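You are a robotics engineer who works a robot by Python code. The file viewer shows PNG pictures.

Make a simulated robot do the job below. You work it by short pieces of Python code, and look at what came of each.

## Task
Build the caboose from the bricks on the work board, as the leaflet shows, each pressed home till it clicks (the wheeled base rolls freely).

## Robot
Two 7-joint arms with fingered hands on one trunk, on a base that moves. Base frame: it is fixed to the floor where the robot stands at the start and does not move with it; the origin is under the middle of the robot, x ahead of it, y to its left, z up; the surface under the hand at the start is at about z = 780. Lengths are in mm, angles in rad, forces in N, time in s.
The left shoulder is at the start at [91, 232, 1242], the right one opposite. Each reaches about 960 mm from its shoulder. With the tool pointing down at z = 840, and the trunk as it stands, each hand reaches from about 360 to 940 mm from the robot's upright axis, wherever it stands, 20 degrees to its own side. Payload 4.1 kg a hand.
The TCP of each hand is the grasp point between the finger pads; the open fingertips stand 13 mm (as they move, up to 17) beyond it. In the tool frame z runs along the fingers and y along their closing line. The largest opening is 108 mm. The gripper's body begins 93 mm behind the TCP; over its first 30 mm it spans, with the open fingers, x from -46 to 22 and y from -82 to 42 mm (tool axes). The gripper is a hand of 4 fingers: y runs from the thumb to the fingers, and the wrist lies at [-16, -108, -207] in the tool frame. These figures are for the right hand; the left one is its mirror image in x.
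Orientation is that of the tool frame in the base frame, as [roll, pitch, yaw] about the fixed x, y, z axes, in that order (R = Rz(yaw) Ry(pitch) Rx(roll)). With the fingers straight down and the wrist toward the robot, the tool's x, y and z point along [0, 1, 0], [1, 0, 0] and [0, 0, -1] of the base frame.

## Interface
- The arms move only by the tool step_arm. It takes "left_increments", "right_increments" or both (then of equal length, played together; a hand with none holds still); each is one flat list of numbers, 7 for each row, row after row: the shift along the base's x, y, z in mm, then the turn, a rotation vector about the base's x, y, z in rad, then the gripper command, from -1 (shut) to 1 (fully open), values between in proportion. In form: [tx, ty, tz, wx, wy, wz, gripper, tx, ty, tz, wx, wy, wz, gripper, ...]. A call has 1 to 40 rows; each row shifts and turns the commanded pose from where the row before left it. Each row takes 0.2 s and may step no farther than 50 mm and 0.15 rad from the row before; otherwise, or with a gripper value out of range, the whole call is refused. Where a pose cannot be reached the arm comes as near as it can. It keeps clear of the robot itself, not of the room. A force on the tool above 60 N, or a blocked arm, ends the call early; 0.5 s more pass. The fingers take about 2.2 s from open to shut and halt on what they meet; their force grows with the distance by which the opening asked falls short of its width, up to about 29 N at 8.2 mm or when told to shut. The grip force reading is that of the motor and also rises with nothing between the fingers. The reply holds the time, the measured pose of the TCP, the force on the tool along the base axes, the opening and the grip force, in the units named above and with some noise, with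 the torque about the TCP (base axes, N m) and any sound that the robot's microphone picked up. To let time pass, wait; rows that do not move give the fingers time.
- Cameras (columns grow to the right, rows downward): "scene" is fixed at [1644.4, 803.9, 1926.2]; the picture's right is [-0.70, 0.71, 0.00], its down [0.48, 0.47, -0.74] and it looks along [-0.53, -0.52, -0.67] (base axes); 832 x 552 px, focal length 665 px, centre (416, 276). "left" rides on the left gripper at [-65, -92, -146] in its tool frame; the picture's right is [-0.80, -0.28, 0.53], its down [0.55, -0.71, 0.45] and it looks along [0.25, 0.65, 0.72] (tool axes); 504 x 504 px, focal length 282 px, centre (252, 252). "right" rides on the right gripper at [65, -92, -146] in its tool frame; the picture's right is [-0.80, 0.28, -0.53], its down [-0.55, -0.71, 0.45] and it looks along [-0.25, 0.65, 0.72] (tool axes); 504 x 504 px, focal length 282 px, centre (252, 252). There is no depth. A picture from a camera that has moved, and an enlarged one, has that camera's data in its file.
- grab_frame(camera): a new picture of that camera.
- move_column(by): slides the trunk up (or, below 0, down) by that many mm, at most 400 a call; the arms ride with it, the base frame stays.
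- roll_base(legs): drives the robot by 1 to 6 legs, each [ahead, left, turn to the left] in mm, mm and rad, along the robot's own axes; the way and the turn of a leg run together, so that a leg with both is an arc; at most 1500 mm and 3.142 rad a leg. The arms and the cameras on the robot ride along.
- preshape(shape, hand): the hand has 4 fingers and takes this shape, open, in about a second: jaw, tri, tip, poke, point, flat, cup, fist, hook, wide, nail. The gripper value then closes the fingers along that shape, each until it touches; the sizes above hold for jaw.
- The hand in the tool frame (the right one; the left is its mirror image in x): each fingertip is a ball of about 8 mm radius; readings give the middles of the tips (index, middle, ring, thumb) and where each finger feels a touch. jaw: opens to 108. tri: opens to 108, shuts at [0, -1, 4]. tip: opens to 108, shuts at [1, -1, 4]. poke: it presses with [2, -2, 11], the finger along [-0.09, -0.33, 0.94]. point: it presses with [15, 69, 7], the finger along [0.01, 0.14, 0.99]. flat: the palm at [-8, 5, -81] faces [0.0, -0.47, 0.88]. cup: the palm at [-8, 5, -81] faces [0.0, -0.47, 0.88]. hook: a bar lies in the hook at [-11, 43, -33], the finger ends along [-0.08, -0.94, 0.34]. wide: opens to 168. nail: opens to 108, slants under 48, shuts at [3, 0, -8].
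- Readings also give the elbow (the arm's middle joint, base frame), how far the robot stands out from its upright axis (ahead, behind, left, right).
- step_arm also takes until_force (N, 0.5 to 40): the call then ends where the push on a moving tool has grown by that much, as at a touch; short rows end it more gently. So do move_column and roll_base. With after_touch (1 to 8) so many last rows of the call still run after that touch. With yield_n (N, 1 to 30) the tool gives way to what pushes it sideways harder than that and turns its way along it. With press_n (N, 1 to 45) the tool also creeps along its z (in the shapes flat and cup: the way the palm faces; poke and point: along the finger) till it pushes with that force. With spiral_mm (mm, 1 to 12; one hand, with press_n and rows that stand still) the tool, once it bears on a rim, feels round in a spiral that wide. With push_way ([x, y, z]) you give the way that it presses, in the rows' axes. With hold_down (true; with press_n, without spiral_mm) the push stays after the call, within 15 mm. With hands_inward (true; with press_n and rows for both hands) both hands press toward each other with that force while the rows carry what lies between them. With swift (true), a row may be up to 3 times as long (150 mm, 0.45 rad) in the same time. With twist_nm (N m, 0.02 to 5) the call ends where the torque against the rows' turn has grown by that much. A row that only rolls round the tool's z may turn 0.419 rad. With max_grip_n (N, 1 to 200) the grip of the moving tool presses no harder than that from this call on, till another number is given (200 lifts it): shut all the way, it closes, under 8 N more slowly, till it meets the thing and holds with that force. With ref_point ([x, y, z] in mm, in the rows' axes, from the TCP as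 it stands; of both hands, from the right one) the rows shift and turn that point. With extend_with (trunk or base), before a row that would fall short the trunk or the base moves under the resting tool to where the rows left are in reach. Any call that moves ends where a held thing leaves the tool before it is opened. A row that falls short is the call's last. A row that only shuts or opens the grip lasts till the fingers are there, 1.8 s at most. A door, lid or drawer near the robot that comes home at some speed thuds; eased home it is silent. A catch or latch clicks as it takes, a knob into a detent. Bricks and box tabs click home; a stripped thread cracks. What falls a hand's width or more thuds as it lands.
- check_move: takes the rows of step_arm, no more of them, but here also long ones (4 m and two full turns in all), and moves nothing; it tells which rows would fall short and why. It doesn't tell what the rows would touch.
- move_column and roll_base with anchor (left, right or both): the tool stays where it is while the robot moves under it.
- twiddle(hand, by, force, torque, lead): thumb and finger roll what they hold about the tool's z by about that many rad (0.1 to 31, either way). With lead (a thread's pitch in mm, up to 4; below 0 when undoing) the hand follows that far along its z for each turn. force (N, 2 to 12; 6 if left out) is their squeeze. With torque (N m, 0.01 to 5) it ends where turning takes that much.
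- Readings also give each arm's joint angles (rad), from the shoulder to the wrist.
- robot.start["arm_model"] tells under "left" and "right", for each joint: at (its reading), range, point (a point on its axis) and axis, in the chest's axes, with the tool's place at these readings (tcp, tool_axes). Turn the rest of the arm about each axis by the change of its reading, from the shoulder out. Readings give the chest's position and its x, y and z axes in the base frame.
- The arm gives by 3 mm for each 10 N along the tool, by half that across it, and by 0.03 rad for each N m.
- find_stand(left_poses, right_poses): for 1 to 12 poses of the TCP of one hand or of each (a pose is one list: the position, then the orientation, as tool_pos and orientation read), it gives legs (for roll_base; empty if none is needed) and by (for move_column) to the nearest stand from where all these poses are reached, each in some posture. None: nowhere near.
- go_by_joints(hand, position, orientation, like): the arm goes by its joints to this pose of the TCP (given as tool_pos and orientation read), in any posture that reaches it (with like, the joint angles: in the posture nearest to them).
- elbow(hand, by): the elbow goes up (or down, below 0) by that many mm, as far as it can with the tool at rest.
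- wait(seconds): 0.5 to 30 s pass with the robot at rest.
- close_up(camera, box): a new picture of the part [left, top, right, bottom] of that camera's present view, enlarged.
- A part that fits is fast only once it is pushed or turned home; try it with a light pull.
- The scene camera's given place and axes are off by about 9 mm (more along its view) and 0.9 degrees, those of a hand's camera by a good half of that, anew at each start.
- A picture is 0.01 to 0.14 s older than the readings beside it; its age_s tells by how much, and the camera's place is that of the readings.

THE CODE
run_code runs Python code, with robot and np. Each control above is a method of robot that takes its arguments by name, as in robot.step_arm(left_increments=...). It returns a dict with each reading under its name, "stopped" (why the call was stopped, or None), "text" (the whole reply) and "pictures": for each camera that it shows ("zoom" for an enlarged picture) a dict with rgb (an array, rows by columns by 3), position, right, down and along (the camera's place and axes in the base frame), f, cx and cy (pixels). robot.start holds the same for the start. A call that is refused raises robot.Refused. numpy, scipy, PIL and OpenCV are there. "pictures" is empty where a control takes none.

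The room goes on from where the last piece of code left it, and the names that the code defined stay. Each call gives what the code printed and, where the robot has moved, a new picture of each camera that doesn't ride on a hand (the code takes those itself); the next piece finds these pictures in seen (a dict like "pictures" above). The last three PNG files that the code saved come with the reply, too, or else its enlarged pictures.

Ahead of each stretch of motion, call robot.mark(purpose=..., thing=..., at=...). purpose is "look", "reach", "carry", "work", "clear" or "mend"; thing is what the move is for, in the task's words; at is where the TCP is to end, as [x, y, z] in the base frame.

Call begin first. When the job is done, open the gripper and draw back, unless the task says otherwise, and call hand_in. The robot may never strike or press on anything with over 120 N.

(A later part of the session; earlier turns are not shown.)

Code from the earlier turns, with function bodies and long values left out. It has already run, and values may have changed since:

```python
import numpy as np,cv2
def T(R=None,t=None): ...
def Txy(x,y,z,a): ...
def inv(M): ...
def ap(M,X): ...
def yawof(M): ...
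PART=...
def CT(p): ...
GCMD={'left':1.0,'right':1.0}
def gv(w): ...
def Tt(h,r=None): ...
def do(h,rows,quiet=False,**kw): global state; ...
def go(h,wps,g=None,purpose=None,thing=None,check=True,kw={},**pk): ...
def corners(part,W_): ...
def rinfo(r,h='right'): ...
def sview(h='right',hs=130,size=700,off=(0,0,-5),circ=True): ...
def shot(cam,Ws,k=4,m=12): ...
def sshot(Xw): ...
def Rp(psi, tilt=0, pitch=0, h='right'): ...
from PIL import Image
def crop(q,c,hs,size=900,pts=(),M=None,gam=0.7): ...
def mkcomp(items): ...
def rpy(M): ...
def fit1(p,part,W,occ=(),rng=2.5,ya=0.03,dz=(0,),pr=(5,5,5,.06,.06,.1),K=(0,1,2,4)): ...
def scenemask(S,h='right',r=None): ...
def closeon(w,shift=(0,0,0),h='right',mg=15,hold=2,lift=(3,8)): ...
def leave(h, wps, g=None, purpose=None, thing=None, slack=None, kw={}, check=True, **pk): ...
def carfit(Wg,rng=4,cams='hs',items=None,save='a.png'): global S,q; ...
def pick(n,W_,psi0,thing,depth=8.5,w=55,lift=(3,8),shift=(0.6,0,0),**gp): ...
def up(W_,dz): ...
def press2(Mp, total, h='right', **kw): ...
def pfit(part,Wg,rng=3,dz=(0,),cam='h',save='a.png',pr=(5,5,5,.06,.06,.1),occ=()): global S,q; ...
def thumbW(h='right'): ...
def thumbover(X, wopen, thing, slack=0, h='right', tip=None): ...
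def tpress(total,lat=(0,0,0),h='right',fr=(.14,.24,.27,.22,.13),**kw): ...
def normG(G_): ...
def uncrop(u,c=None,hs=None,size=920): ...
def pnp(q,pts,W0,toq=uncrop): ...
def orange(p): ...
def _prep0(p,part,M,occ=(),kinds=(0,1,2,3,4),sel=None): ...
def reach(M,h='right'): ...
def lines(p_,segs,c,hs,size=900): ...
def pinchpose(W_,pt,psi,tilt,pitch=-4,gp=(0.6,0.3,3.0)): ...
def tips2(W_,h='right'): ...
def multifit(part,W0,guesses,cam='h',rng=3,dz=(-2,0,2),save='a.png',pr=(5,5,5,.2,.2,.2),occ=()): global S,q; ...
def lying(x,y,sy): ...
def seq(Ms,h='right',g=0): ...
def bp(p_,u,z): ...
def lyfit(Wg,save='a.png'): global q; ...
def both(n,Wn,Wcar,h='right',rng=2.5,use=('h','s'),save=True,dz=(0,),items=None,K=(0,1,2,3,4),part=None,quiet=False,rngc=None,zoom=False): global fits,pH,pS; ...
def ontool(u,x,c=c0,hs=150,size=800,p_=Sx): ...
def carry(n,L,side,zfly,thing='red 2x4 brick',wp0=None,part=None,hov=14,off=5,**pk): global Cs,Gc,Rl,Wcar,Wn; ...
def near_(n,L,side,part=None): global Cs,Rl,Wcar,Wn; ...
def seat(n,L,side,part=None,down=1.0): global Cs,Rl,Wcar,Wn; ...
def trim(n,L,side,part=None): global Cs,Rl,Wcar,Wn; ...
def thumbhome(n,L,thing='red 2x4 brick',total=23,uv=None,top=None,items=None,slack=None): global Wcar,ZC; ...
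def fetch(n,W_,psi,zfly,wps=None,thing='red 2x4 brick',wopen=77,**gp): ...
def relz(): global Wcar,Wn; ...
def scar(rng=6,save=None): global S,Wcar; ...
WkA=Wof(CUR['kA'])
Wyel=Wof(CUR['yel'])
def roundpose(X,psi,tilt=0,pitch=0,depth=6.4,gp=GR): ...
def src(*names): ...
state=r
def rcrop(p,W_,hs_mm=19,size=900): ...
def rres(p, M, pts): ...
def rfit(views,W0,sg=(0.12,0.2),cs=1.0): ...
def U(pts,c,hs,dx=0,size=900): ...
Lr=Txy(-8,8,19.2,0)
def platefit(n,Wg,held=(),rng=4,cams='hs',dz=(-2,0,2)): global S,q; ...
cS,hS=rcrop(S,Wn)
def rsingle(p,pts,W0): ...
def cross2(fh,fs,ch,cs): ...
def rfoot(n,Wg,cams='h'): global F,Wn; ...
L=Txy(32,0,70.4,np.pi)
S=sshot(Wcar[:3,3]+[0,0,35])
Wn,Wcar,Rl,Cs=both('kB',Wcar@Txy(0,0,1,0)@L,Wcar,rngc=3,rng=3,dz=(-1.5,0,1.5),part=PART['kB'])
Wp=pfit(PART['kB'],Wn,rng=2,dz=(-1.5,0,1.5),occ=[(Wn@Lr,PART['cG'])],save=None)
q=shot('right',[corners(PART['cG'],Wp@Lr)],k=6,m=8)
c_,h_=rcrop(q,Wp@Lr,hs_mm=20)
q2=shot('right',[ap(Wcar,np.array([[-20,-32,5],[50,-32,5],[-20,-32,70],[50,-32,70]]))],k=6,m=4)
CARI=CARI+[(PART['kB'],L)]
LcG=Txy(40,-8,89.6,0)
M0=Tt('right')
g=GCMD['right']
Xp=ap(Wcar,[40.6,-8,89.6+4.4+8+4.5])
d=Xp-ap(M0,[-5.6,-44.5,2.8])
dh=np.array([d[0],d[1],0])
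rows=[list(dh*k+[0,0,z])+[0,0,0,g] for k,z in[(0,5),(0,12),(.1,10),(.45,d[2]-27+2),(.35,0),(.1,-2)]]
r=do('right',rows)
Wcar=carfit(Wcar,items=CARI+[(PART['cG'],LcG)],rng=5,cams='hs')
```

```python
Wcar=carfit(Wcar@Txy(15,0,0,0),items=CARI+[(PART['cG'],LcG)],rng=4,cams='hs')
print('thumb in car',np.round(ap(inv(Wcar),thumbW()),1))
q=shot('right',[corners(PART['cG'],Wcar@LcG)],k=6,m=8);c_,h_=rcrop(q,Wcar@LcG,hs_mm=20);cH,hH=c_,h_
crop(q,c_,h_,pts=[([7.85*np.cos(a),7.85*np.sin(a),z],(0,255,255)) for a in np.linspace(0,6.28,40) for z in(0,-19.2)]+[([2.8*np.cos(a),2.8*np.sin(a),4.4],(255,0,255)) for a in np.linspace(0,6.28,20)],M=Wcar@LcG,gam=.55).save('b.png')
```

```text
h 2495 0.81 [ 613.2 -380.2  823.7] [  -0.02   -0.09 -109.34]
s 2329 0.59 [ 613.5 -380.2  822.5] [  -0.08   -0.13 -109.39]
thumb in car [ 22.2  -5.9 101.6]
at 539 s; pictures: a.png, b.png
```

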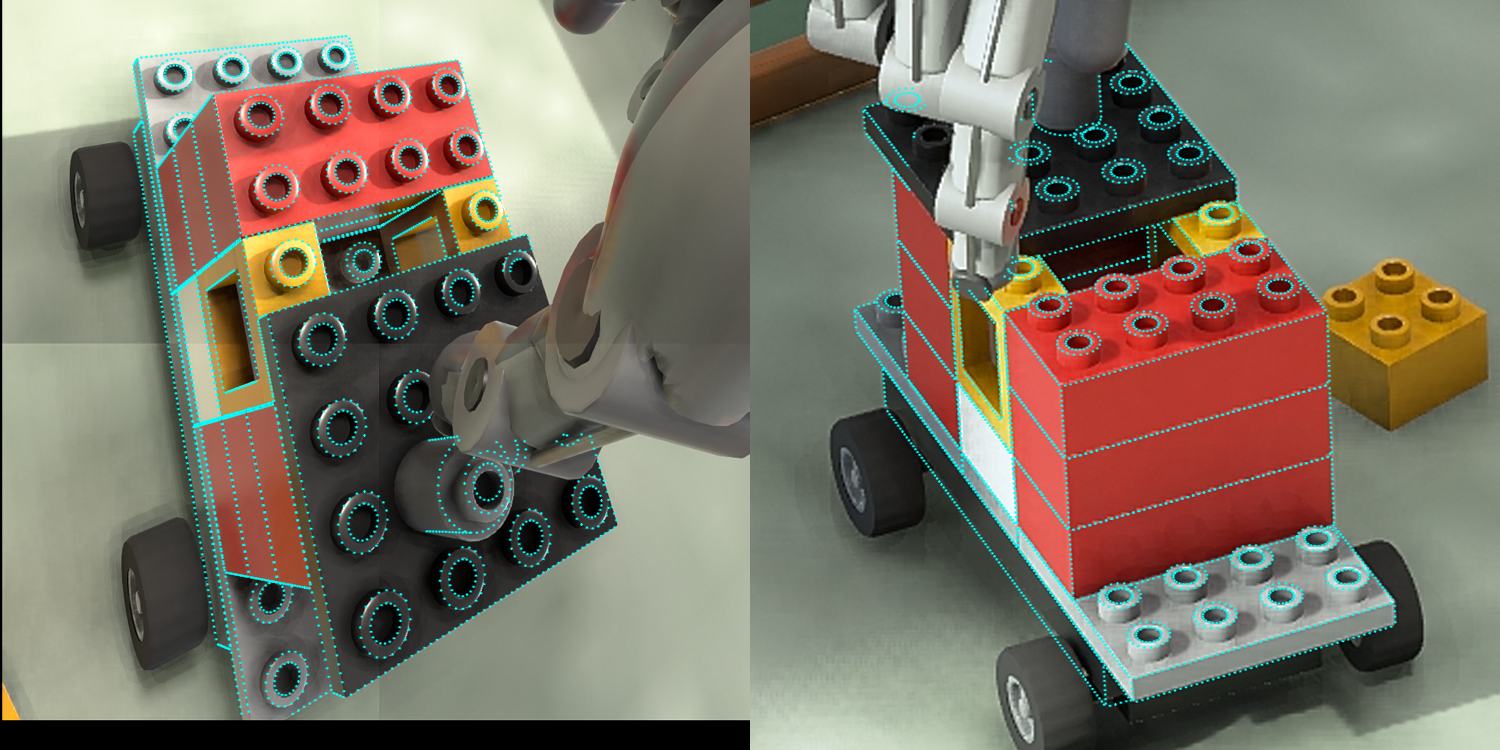

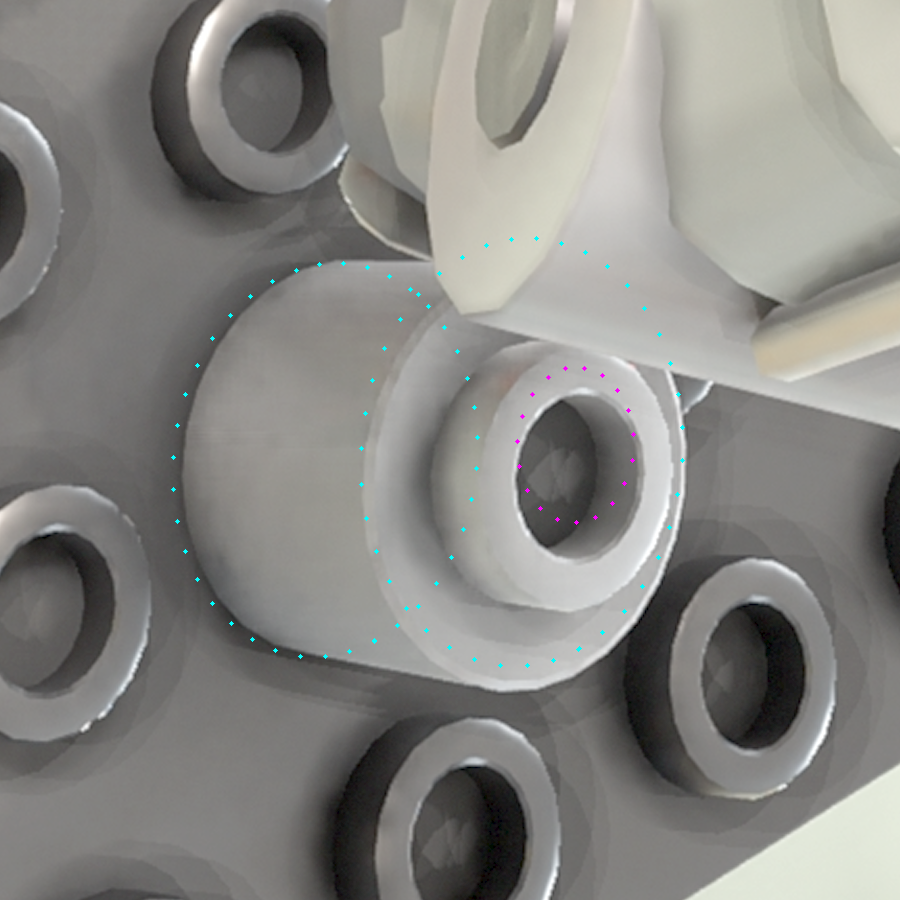

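```python
t=ap(inv(Wcar),thumbW());dh=Wcar[:3,:3]@np.array([40.6-t[0],-8-t[1],0]);g=GCMD['right']
robot.mark(purpose='mend',thing='grey round brick',at=[float(v) for v in Tt('right')[:3,3]+dh+[0,0,5]])
rows=[list(dh*k+[0,0,z])+[0,0,0,g] for k,z in[(0,6),(.08,3),(.42,0),(.38,-.5),(.12,-3)]]
r=do('right',rows);rinfo(r)
Wcar=carfit(Wcar,items=CARI+[(PART['cG'],LcG)],rng=4,cams='hs')
print('thumb in car',np.round(ap(inv(Wcar),thumbW()),1),np.round(ap(inv(Wcar)@q['tool'],np.array(state['right_fingertips'][3])),1))
sview('right',110,off=(-5,-45,10)).save('b.png')
```

```text
t=540.7 right pos [ 626.1 -389.   934.2] ori [3.131, 0.016, 2.077] F [-0.5, -0.3, -0.3] Tq [-0.02, -0.01, 0.04] w 75.4 gf 0.0 | stop: None ['stops so far: 1, the hardest at 68 N']
['right_fingertips: [[0.5, 44.2, 4.7], [-9.0, -3.2, -51.5], [-27.0, -7.6, -60.4], [-5.6, -43.7, 3.2]]']
h 2442 0.8 [ 612.9 -379.3  823.3] [   0.     -0.06 -109.44]
s 2515 0.6 [ 613.5 -380.2  822.5] [  -0.06   -0.12 -109.39]
thumb in car [ 41.2  -9.1 107.4] [ 40.6 -10.1 106.1]
at 541 s; pictures: scene, a.png, b.png
```

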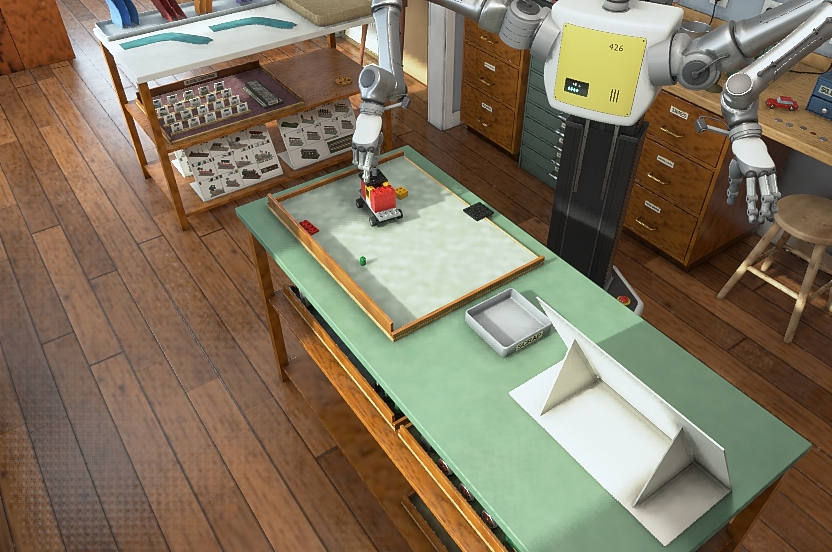

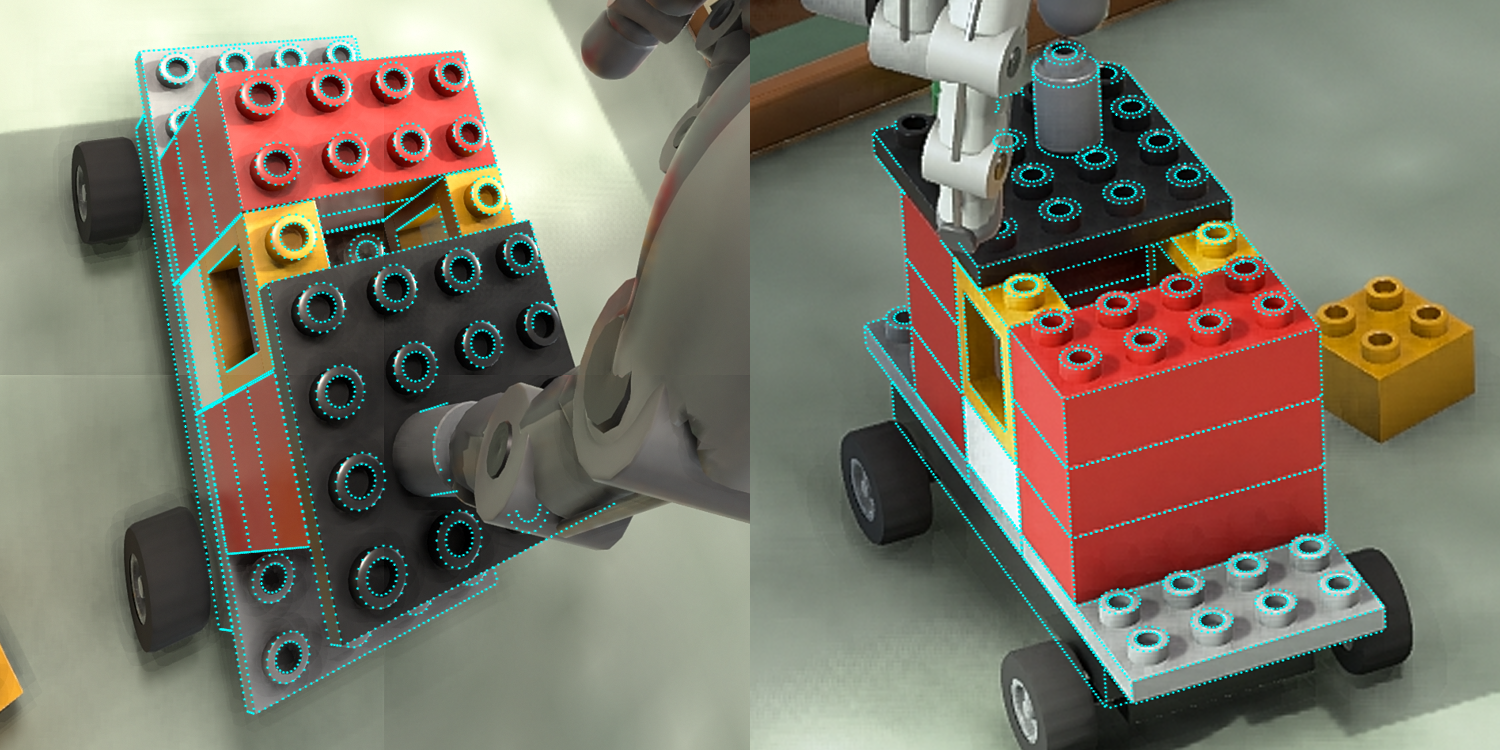

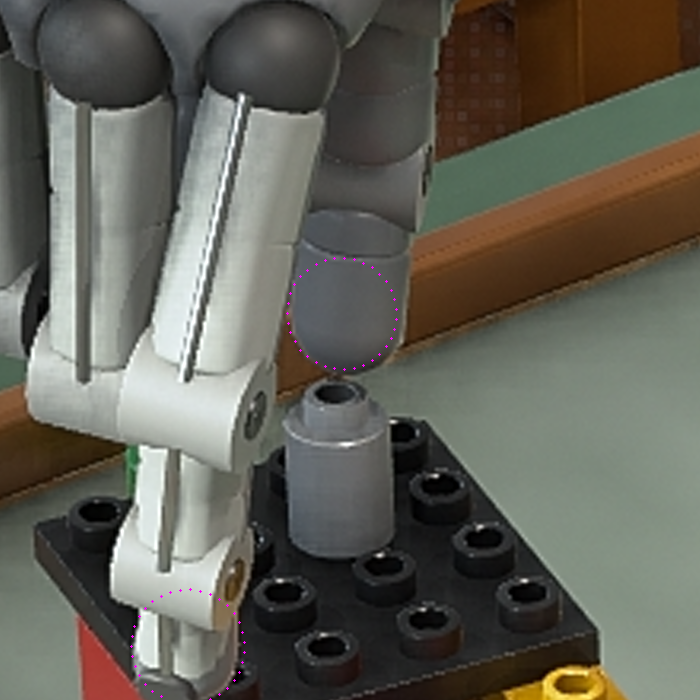

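```python
lat=Wcar[:3,:3]@np.array([-0.7,1.9,0]);total=8.5;ZC=Tt('right')[2,3]-total
ok=tpress(total,lat,fr=(.3,.3,.25,.15));print(ok)
Wcar=carfit(Wcar,items=CARI+[(PART['cG'],LcG)],rng=4,cams='hs')
print('thumb in car',np.round(ap(inv(Wcar),thumbW()),1),np.round(ap(inv(Wcar)@q['tool'],np.array(state['right_fingertips'][3])),1))
sview('right',110,circ=False,off=(-5,-45,10)).save('b.png')
```

```text
t=542.1 right pos [ 627.6 -388.5  928. ] ori [3.134, 0.019, 2.079] F [0.6, -0.7, 6.8] Tq [-0.15, 0.23, 0.02] w 75.2 gf 0.1 | stop: None ['stops so far: 1, the hardest at 68 N']
['right_fingertips: [[0.5, 44.2, 4.7], [-9.0, -3.2, -51.5], [-27.0, -7.6, -60.4], [-5.3, -44.3, 3.0]]', 'right_touch: [-, -, -, [-5.1, -44.8, 8.9]]']
   thumb in car [ 40.5  -8.4 101.5]
False
h 2398 0.8 [ 613.9 -380.9  824.3] [   0.05   -0.1  -109.43]
s 2434 0.61 [ 613.1 -381.2  822.5] [  -0.07   -0.08 -109.38]
thumb in car [ 39.4  -9.9 100.4] [ 38.9  -9.1 100.5]
at 542 s; pictures: scene, a.png, b.png
```

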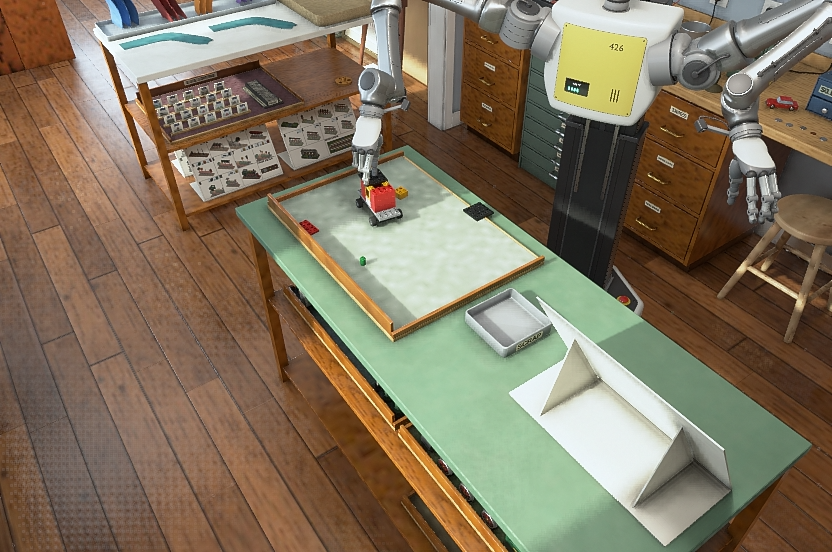

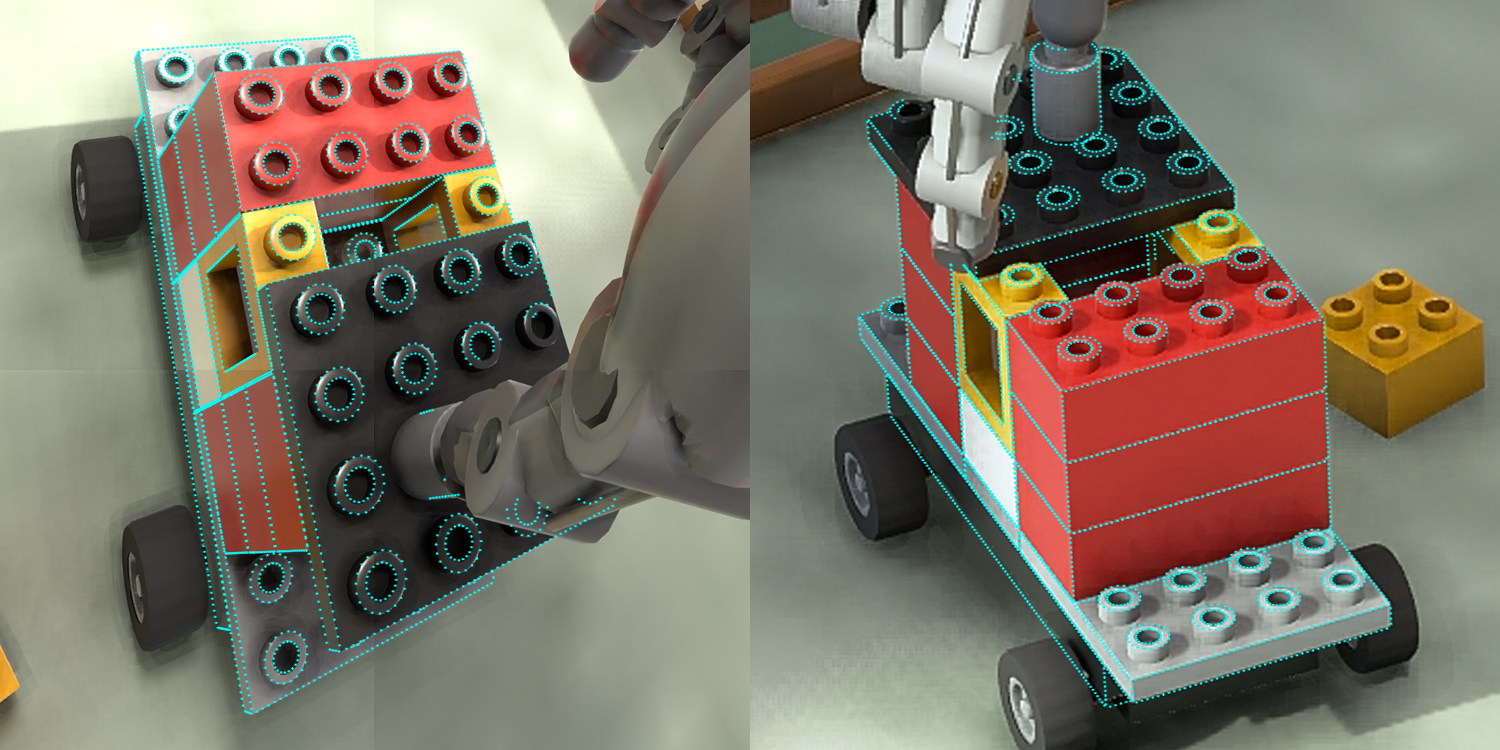

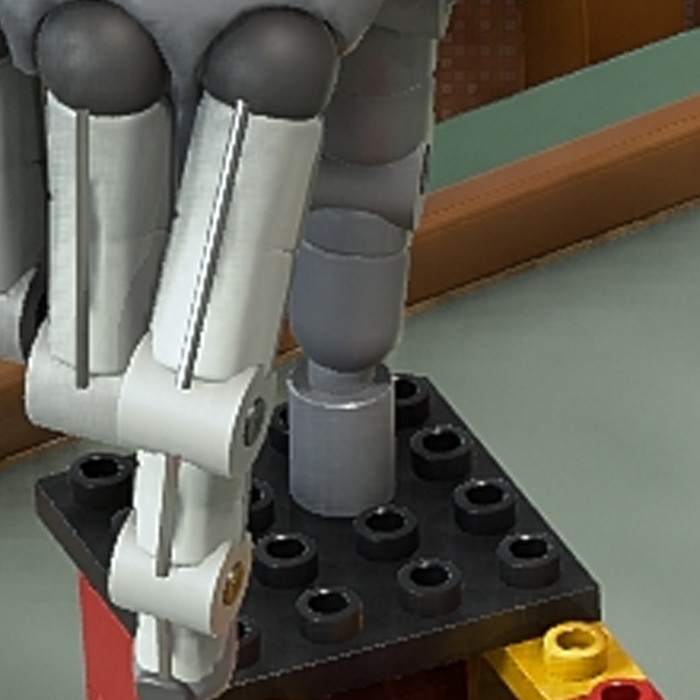

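```python
ok=tpress(3,fr=(.4,.35,.25));ZC-=3;print(ok)
Wcar=carfit(Wcar,items=CARI+[(PART['cG'],LcG)],rng=4,cams='h')
print('thumb in car',np.round(ap(inv(Wcar),thumbW()),1),np.round(ap(inv(Wcar)@q['tool'],np.array(state['right_fingertips'][3])),1))
def roundview(LL,gam=.6,save='b.png'):
    global q,S,cH,hH,cS,hS
    W_=Wcar@LL;q=shot('right',[corners(PART['cG'],W_)],k=6,m=8);cH,hH=rcrop(q,W_,hs_mm=20)
    pts=[([7.85*np.cos(a),7.85*np.sin(a),z],(0,255,255)) for a in np.linspace(0,6.28,40) for z in(0,-19.2)]+[([2.8*np.cos(a),2.8*np.sin(a),4.4],(255,0,255)) for a in np.linspace(0,6.28,20)]
    S=sshot(W_[:3,3]-[0,0,20]);scenemask(S);f=fit1(S,mkcomp(CARI),up(Wcar,822.5-Wcar[2,3]),rng=3,pr=(4,4,1,.01,.01,.06));Ws_=CT(S)@f['M']@LL;cS,hS=rcrop(S,Ws_,hs_mm=22)
    o=Image.new('RGB',(1800,900));o.paste(crop(q,cH,hH,pts=pts,M=W_,gam=gam),(0,0));o.paste(crop(S,cS,hS,pts=pts,M=Ws_,gam=gam),(900,0));o.save(save)
roundview(LcG)
```

```text
t=542.8 right pos [ 628.5 -387.9  926.9] ori [3.138, 0.022, 2.083] F [2.2, -1.4, 12.3] Tq [-0.33, 0.41, 0.07] w 74.6 gf 0.1 | stop: None ['heard: click', 'stops so far: 1, the hardest at 68 N']
['right_fingertips: [[0.5, 44.2, 4.7], [-9.0, -3.2, -51.5], [-27.0, -7.6, -60.4], [-5.3, -44.3, 3.0]]', 'right_touch: [-, -, -, [-5.4, -44.9, 9.6]]']
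   thumb in car [38.7 -9.1 99.5]
True
h 2390 0.78 [ 612.9 -381.   824.4] [   0.09   -0.16 -109.47]
thumb in car [38.2 -8.1 99.4] [38.3 -8.6 99.6]
at 543 s; pictures: scene, a.png, b.png
```

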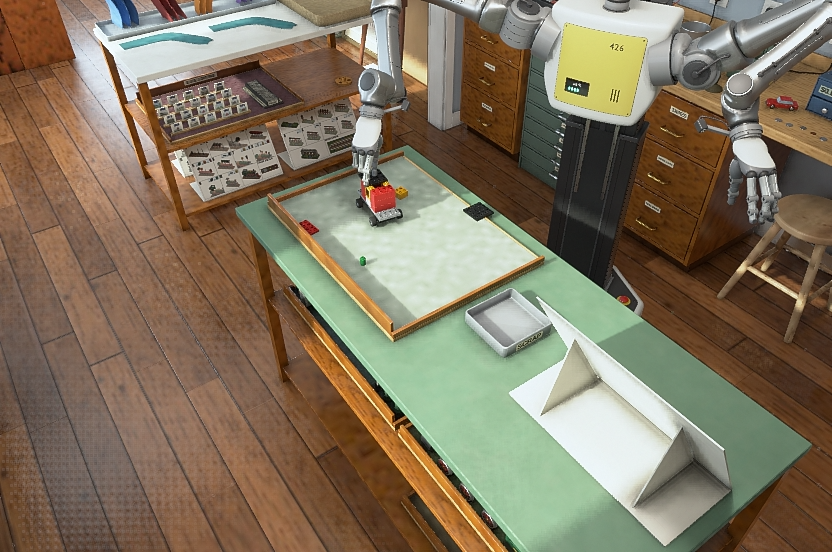

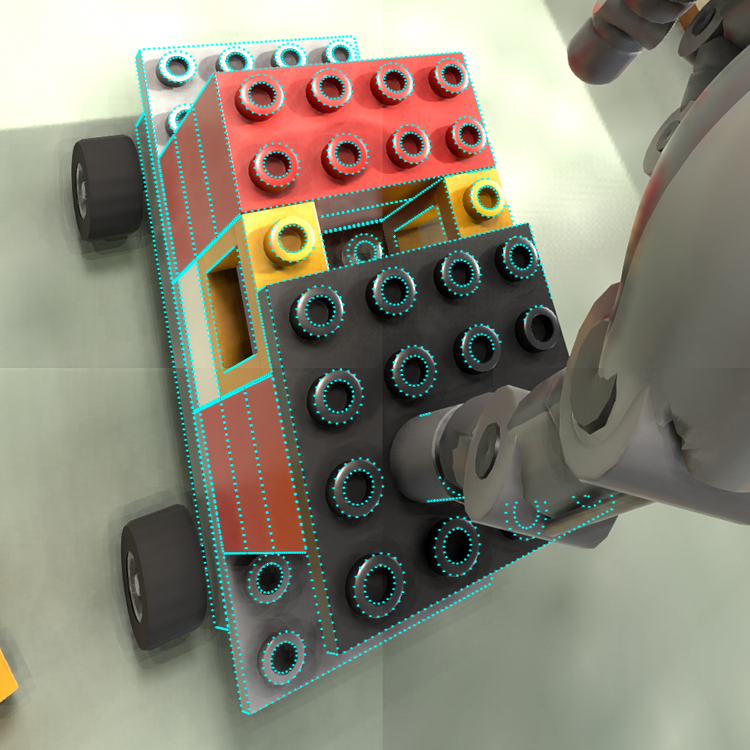

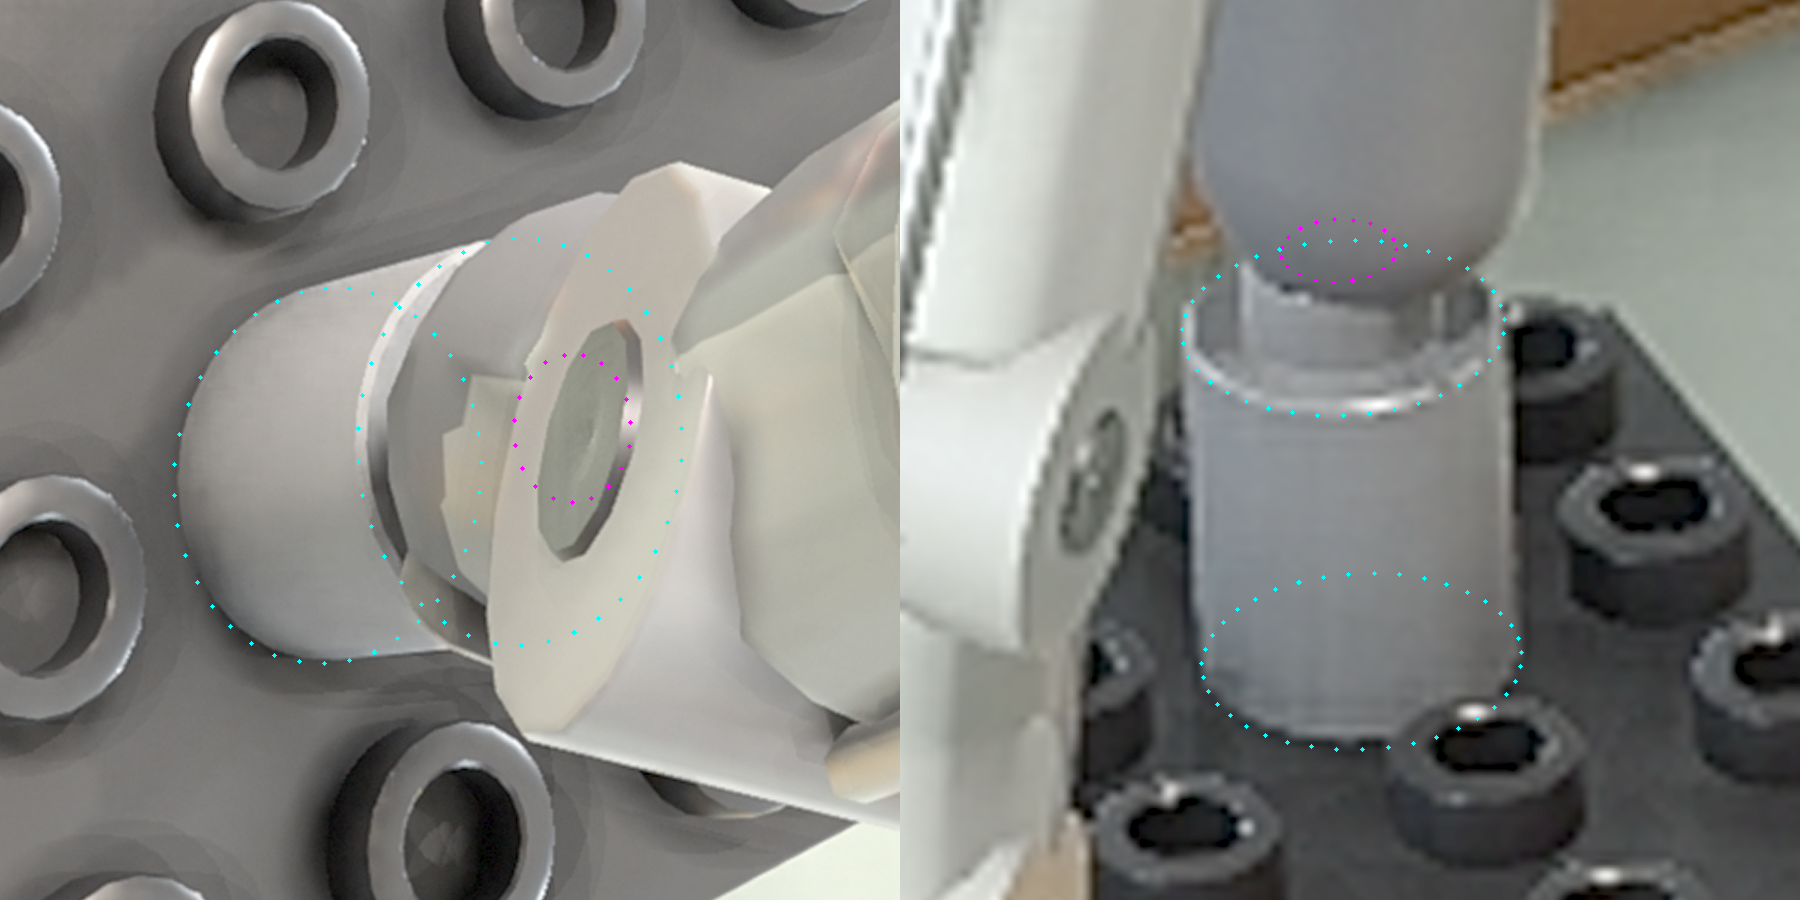

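```python
CARI=CARI+[(PART['cG'],LcG)]
Wcar=Txy(613.2,-381.0,823.7,np.radians(-109.42))
def ypose(W_,psi,depth=4.6,offx=6,tilt=2,pitch=-1.5,gp=(0.0,-0.8,3.1)):
    R_=Rp(psi,tilt,pitch);xd=Rp(psi)[:,0];return T(R_,W_[:3,3]+xd*offx-[0,0,depth]-R_@np.array(gp))
Mg=ypose(Wyel,np.degrees(yawof(Wyel))-90);Mh=up(Mg,27)
Mk=ypose(WkA@Txy(32,0,19.2,0),np.degrees(yawof(WkA))+90);Mc_=ypose(Wcar@Txy(0,0,89.6,0),-19.4)
P0=Tt('right')[:3,3]
print(seq([up(Tt('right'),15),up(Mg,135),Mh,Mg,up(Mg,30),up(Mk,20),Mk,up(Mk,40),up(Mc_,20),Mc_]))
r=leave('right',[[P0[0]-0.5,P0[1],944],[Mg[0,3]-6,Mg[1,3],940],Mh],gv(50),'reach','yellow 2x2 brick',slack=P0[2]-ZC,rad=13,rspan=(0.13,0.7),gspan=(0.2,0.9),step=36);print(r['right_joint angles'])
W1=pfit(PART['yel'],Wyel,rng=4,dz=(-2,0,2),pr=(5,5,2,.01,.01,.1))
scar(save='b.png');sview('right',200,circ=False,off=(-20,0,-20)).save('c.png')
```

```text
every row is in reach
t=546.5 right pos [ 506.9 -396.   834.9] ori [3.107, 0.03, 3.098] F [0.0, 0.2, -0.1] Tq [0.03, -0.03, 0.03] w 50.5 gf 0.0 | stop: None ['stops so far: 1, the hardest at 68 N']
   err [ 0.17 -2.1  -1.25] [ 8.59  4.55 -5.  ] rows 16
[1.318, 1.709, -2.016, 2.023, 2.569, -0.468, -1.644]
fit 217 0.87 [ 513.2 -394.7  809.1] [ -0.16   0.18 178.04] tips [[4.8, -30.8, 23.3], [3.6, 34.6, 21.9]]
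car 2748 0.61 [ 612.7 -382.   822.3] [  -0.05   -0.18 -109.35]
at 547 s; pictures: scene, a.png, b.png, c.png
```

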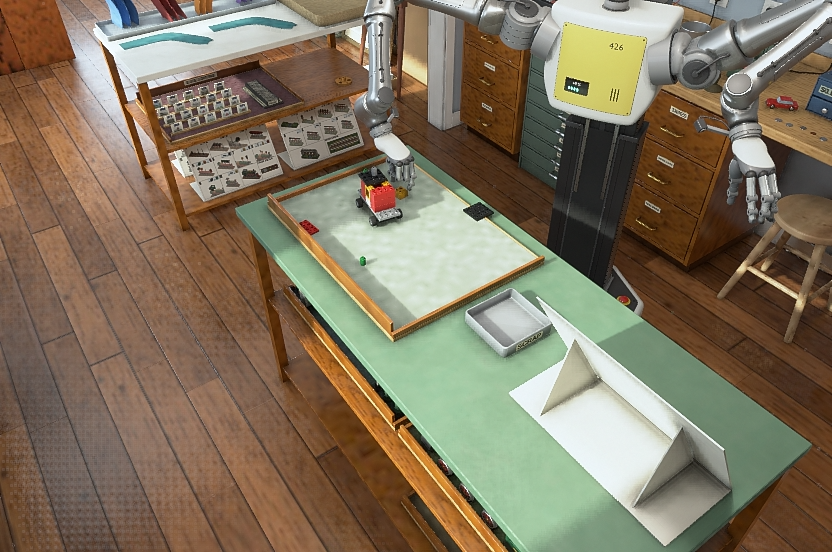

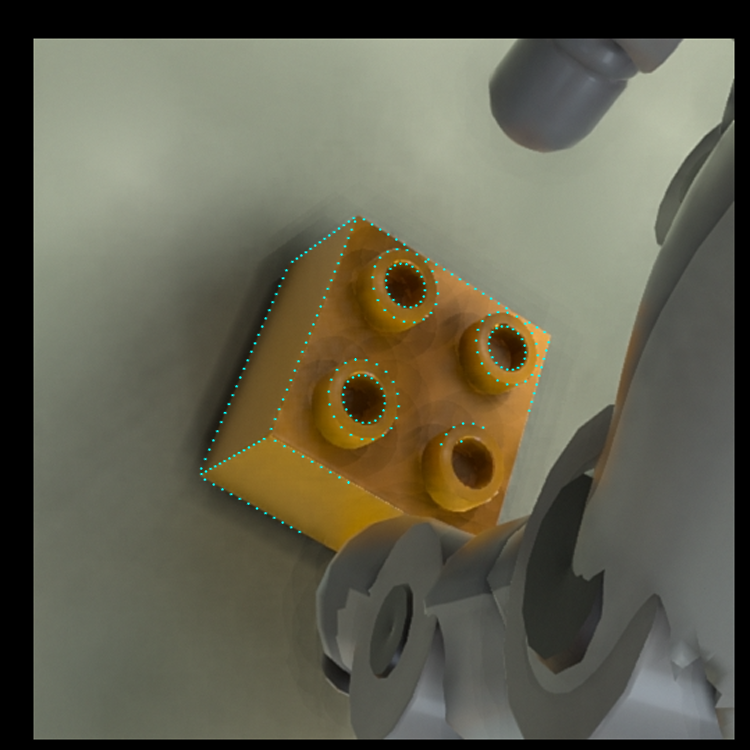

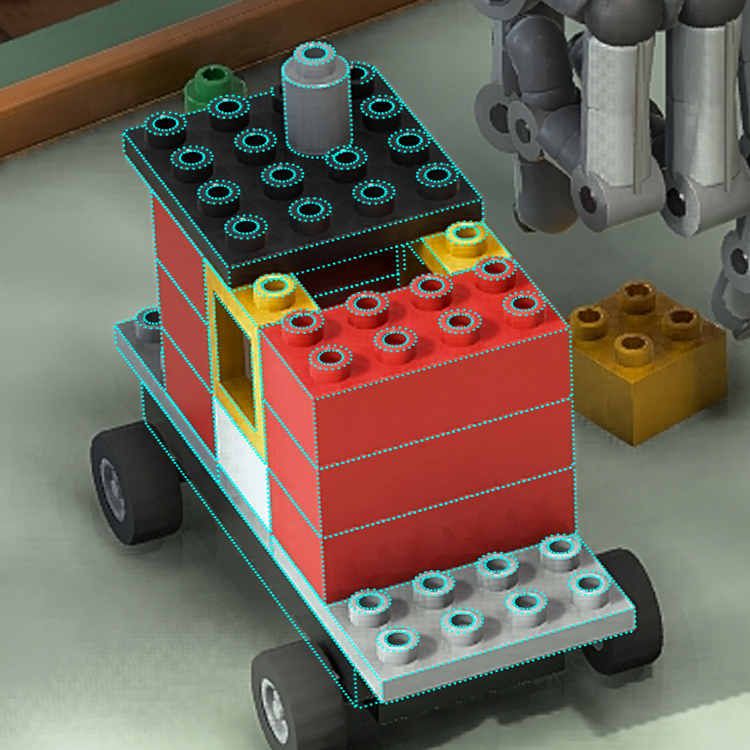

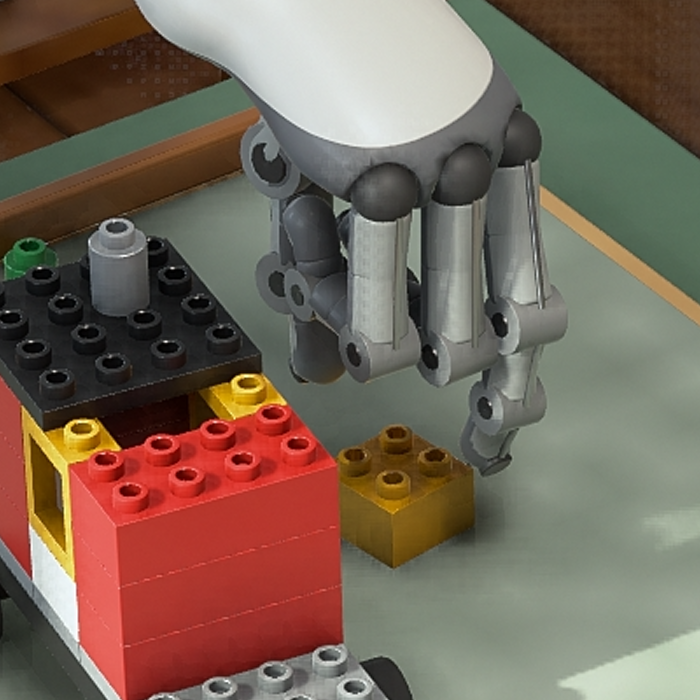

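```python
Wn=Txy(513.0,-394.7,810.0,yawof(W1))
Mg=ypose(Wn,np.degrees(yawof(Wn))-90,offx=6.5)
r=go('right',[Mg],gv(44),'reach','yellow 2x2 brick',nmin=4,kw=dict(until_force=6));rinfo(r)
W1=pfit(PART['yel'],Wn,rng=3,dz=(-2,0,2),pr=(5,5,2,.01,.01,.1))
def tipsC(W_): return np.round(ap(inv(W_)@q['tool'],np.array(state['right_fingertips'])[[0,3]]),1).tolist()
print('by camera',tipsC(W1))
sview('right',120,off=(0,0,-5)).save('b.png')
```

```text
t=548.0 right pos [ 504.8 -393.9  808.1] ori [3.113, 0.031, 3.103] F [-0.1, -0.1, 0.5] Tq [-0.01, 0.0, -0.01] w 42.9 gf 0.0 | stop: None ['stops so far: 1, the hardest at 68 N']
   err [-1.62 -0.14 -0.42] [ 2.54  3.8  -3.31] rows 4
['right_fingertips: [[0.5, 30.0, 4.8], [-8.8, -4.4, -51.0], [-27.0, -7.6, -59.5], [-2.8, -31.6, 3.0]]']
fit 168 0.79 [ 512.9 -395.2  810.4] [ -0.11   0.05 177.76] tips [[8.6, -31.1, -6.3], [5.2, 30.6, -6.0]]
by camera [[8.5, -31.5, -4.9], [5.1, 30.1, -4.7]]
at 548 s; pictures: scene, a.png, b.png
```

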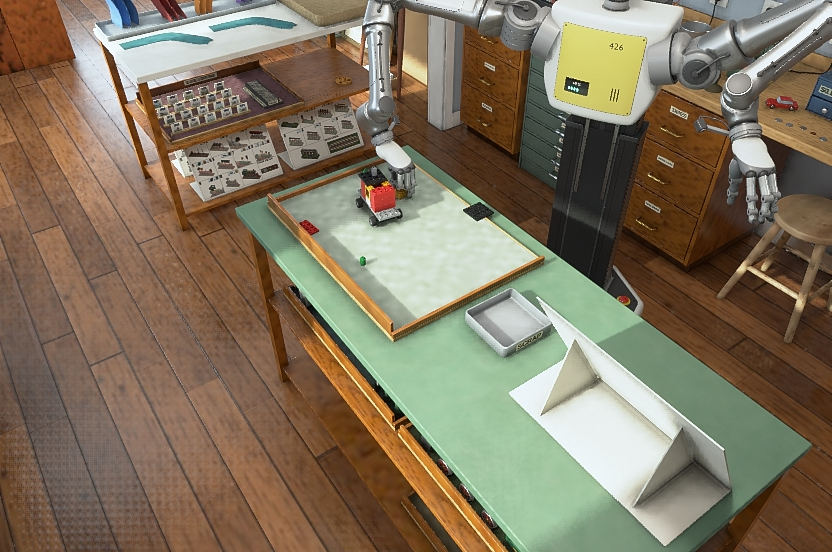

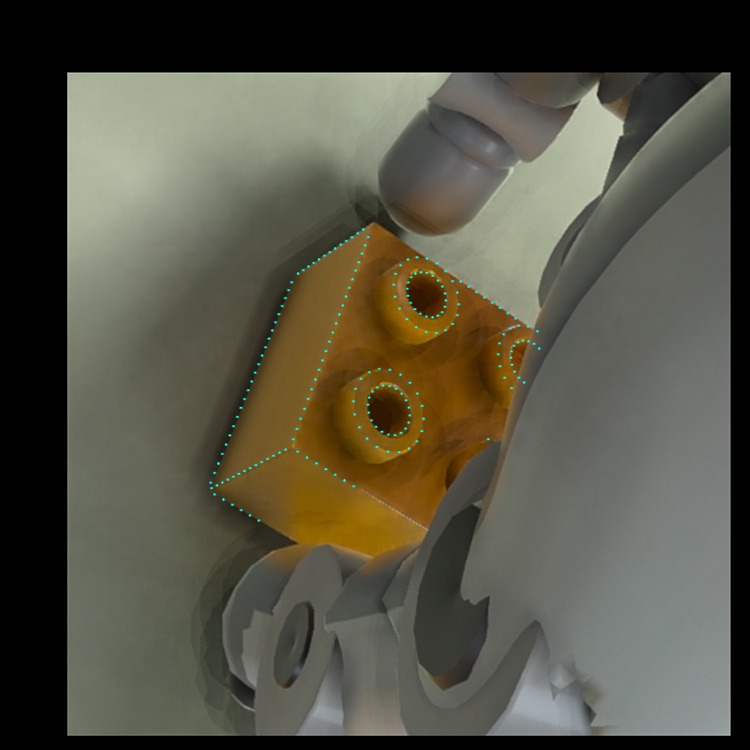

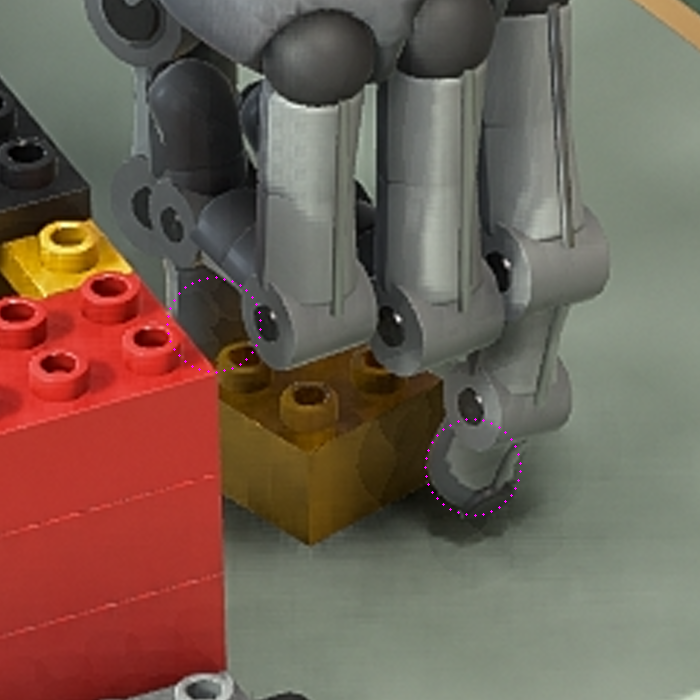

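```python
G_=inv(Tt('right')@T(None,np.array([-1,-0.4,-0.4])))@W1
robot.mark(purpose='carry',thing='yellow 2x2 brick',at=[float(v) for v in Tt('right')[:3,3]+[0,0,11]])
r=closeon(23,shift=(-1,-0.4,-0.4),mg=15)
Wn=multifit(PART['yel'],Tt('right')@G_,[(0,0,0),(3,0,0),(-3,0,0),(0,3,0),(0,-3,0)],rng=2.5)
print('by camera',tipsC(Wn));Gc=inv(Tt('right'))@Wn
sview('right',120,off=(0,0,-5),circ=False).save('b.png')
```

```text
t=549.5 right pos [ 505.9 -394.3  820.9] ori [3.113, 0.033, 3.103] F [-0.5, 0.5, -0.3] Tq [0.0, 0.01, 0.01] w 27.4 gf 15.3 | stop: None ['stops so far: 1, the hardest at 68 N']
['right_fingertips: [[0.4, 18.7, 3.6], [-8.4, -4.1, -57.0], [-26.5, -7.6, -65.2], [-0.7, -22.8, 2.9]]', 'right_touch: [[-0.3, 15.0, 4.3], -, -, [-0.7, -17.7, 2.7]]']
[(0.77, (0, 3, 0)), (0.75, (-3, 0, 0)), (0.75, (0, -3, 0)), (0.73, (0, 0, 0))] n 93 [ 514.4 -395.8  821. ] [ -1.66  -0.6  179.07] tips [[8.3, -20.0, -3.8], [8.1, 21.5, -3.0]]
by camera [[7.1, -19.9, -3.7], [6.8, 21.6, -3.0]]
at 549 s; pictures: scene, a.png, b.png
```

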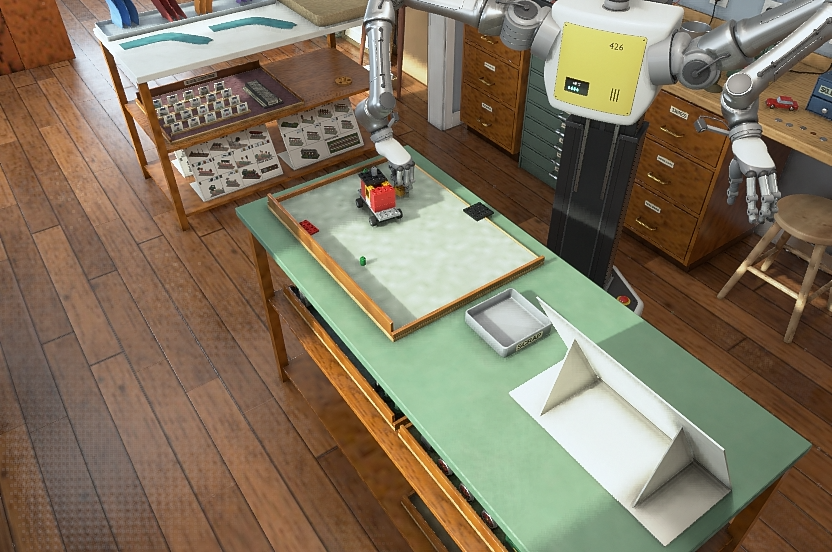

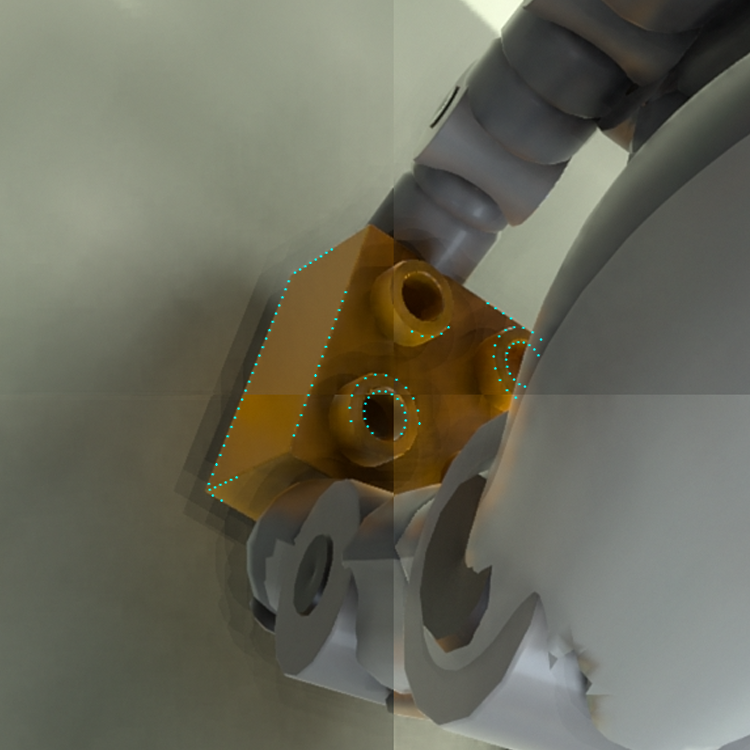

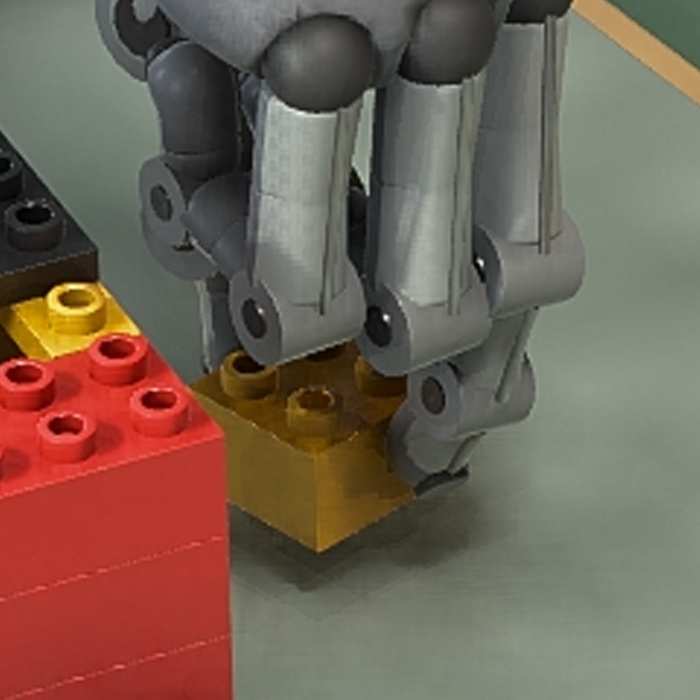

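```python
Ly=Txy(32,0,19.2,np.pi)
M1=WkA@Txy(0,0,11,0)@Ly@inv(Gc);P0=Tt('right')[:3,3]
r=go('right',[[P0[0]-18,P0[1]+30,842],[M1[0,3]+5,M1[1,3]-22,842],M1],None,'carry','yellow 2x2 brick',rad=25,rspan=(0.1,0.8));rinfo(r);print(r['right_joint angles'])
itA=[(PART['kA'],np.eye(4))]
Wn,WkA2,Rl,Cs=both('yel',Tt('right')@Gc,WkA,rng=4,rngc=4,dz=(-2,0,2),items=itA)
```

```text
t=552.7 right pos [ 440.4 -176.7  828.1] ori [-3.136, 0.042, 2.973] F [0.3, 0.6, 0.2] Tq [-0.03, -0.01, 0.01] w 26.9 gf 14.9 | stop: None ['stops so far: 1, the hardest at 68 N']
   err [2.73 1.27 0.25] [-5.01  3.03  8.24] rows 8
['right_fingertips: [[0.4, 18.7, 3.6], [-9.1, -3.5, -62.9], [-27.7, -4.8, -71.2], [-1.0, -21.6, 2.9]]', 'right_touch: [[-0.8, 15.1, 4.2], -, -, [-1.4, -17.3, 2.7]]']
[1.747, 1.031, -2.468, 2.405, 2.876, 0.464, -1.408]
h part n 120 inl 0.9 d [ 3.  -0.9 -0.9] [ 0.5 -0.3 -1.1]
h car  n 760 inl 0.77 d [ 0.6  1.1 -0.4] [0.  0.1 0.1]
s part n 130 inl 0.78 d [ 4.1  0.1 -0.4] [ 0.7  0.5 -1. ]
s car  n 384 inl 0.56 d [-0.   0.4 -0.7] [-0.1 -0.6  0. ]
part in car [30.54  1.15 30.68] +- [0.18 0.24 0.23] rpy [  0.97  -0.14 179.35] cost 1.6 car [ 414.9 -174.7  797.8] -8.95
at 553 s; pictures: scene, a.png
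```

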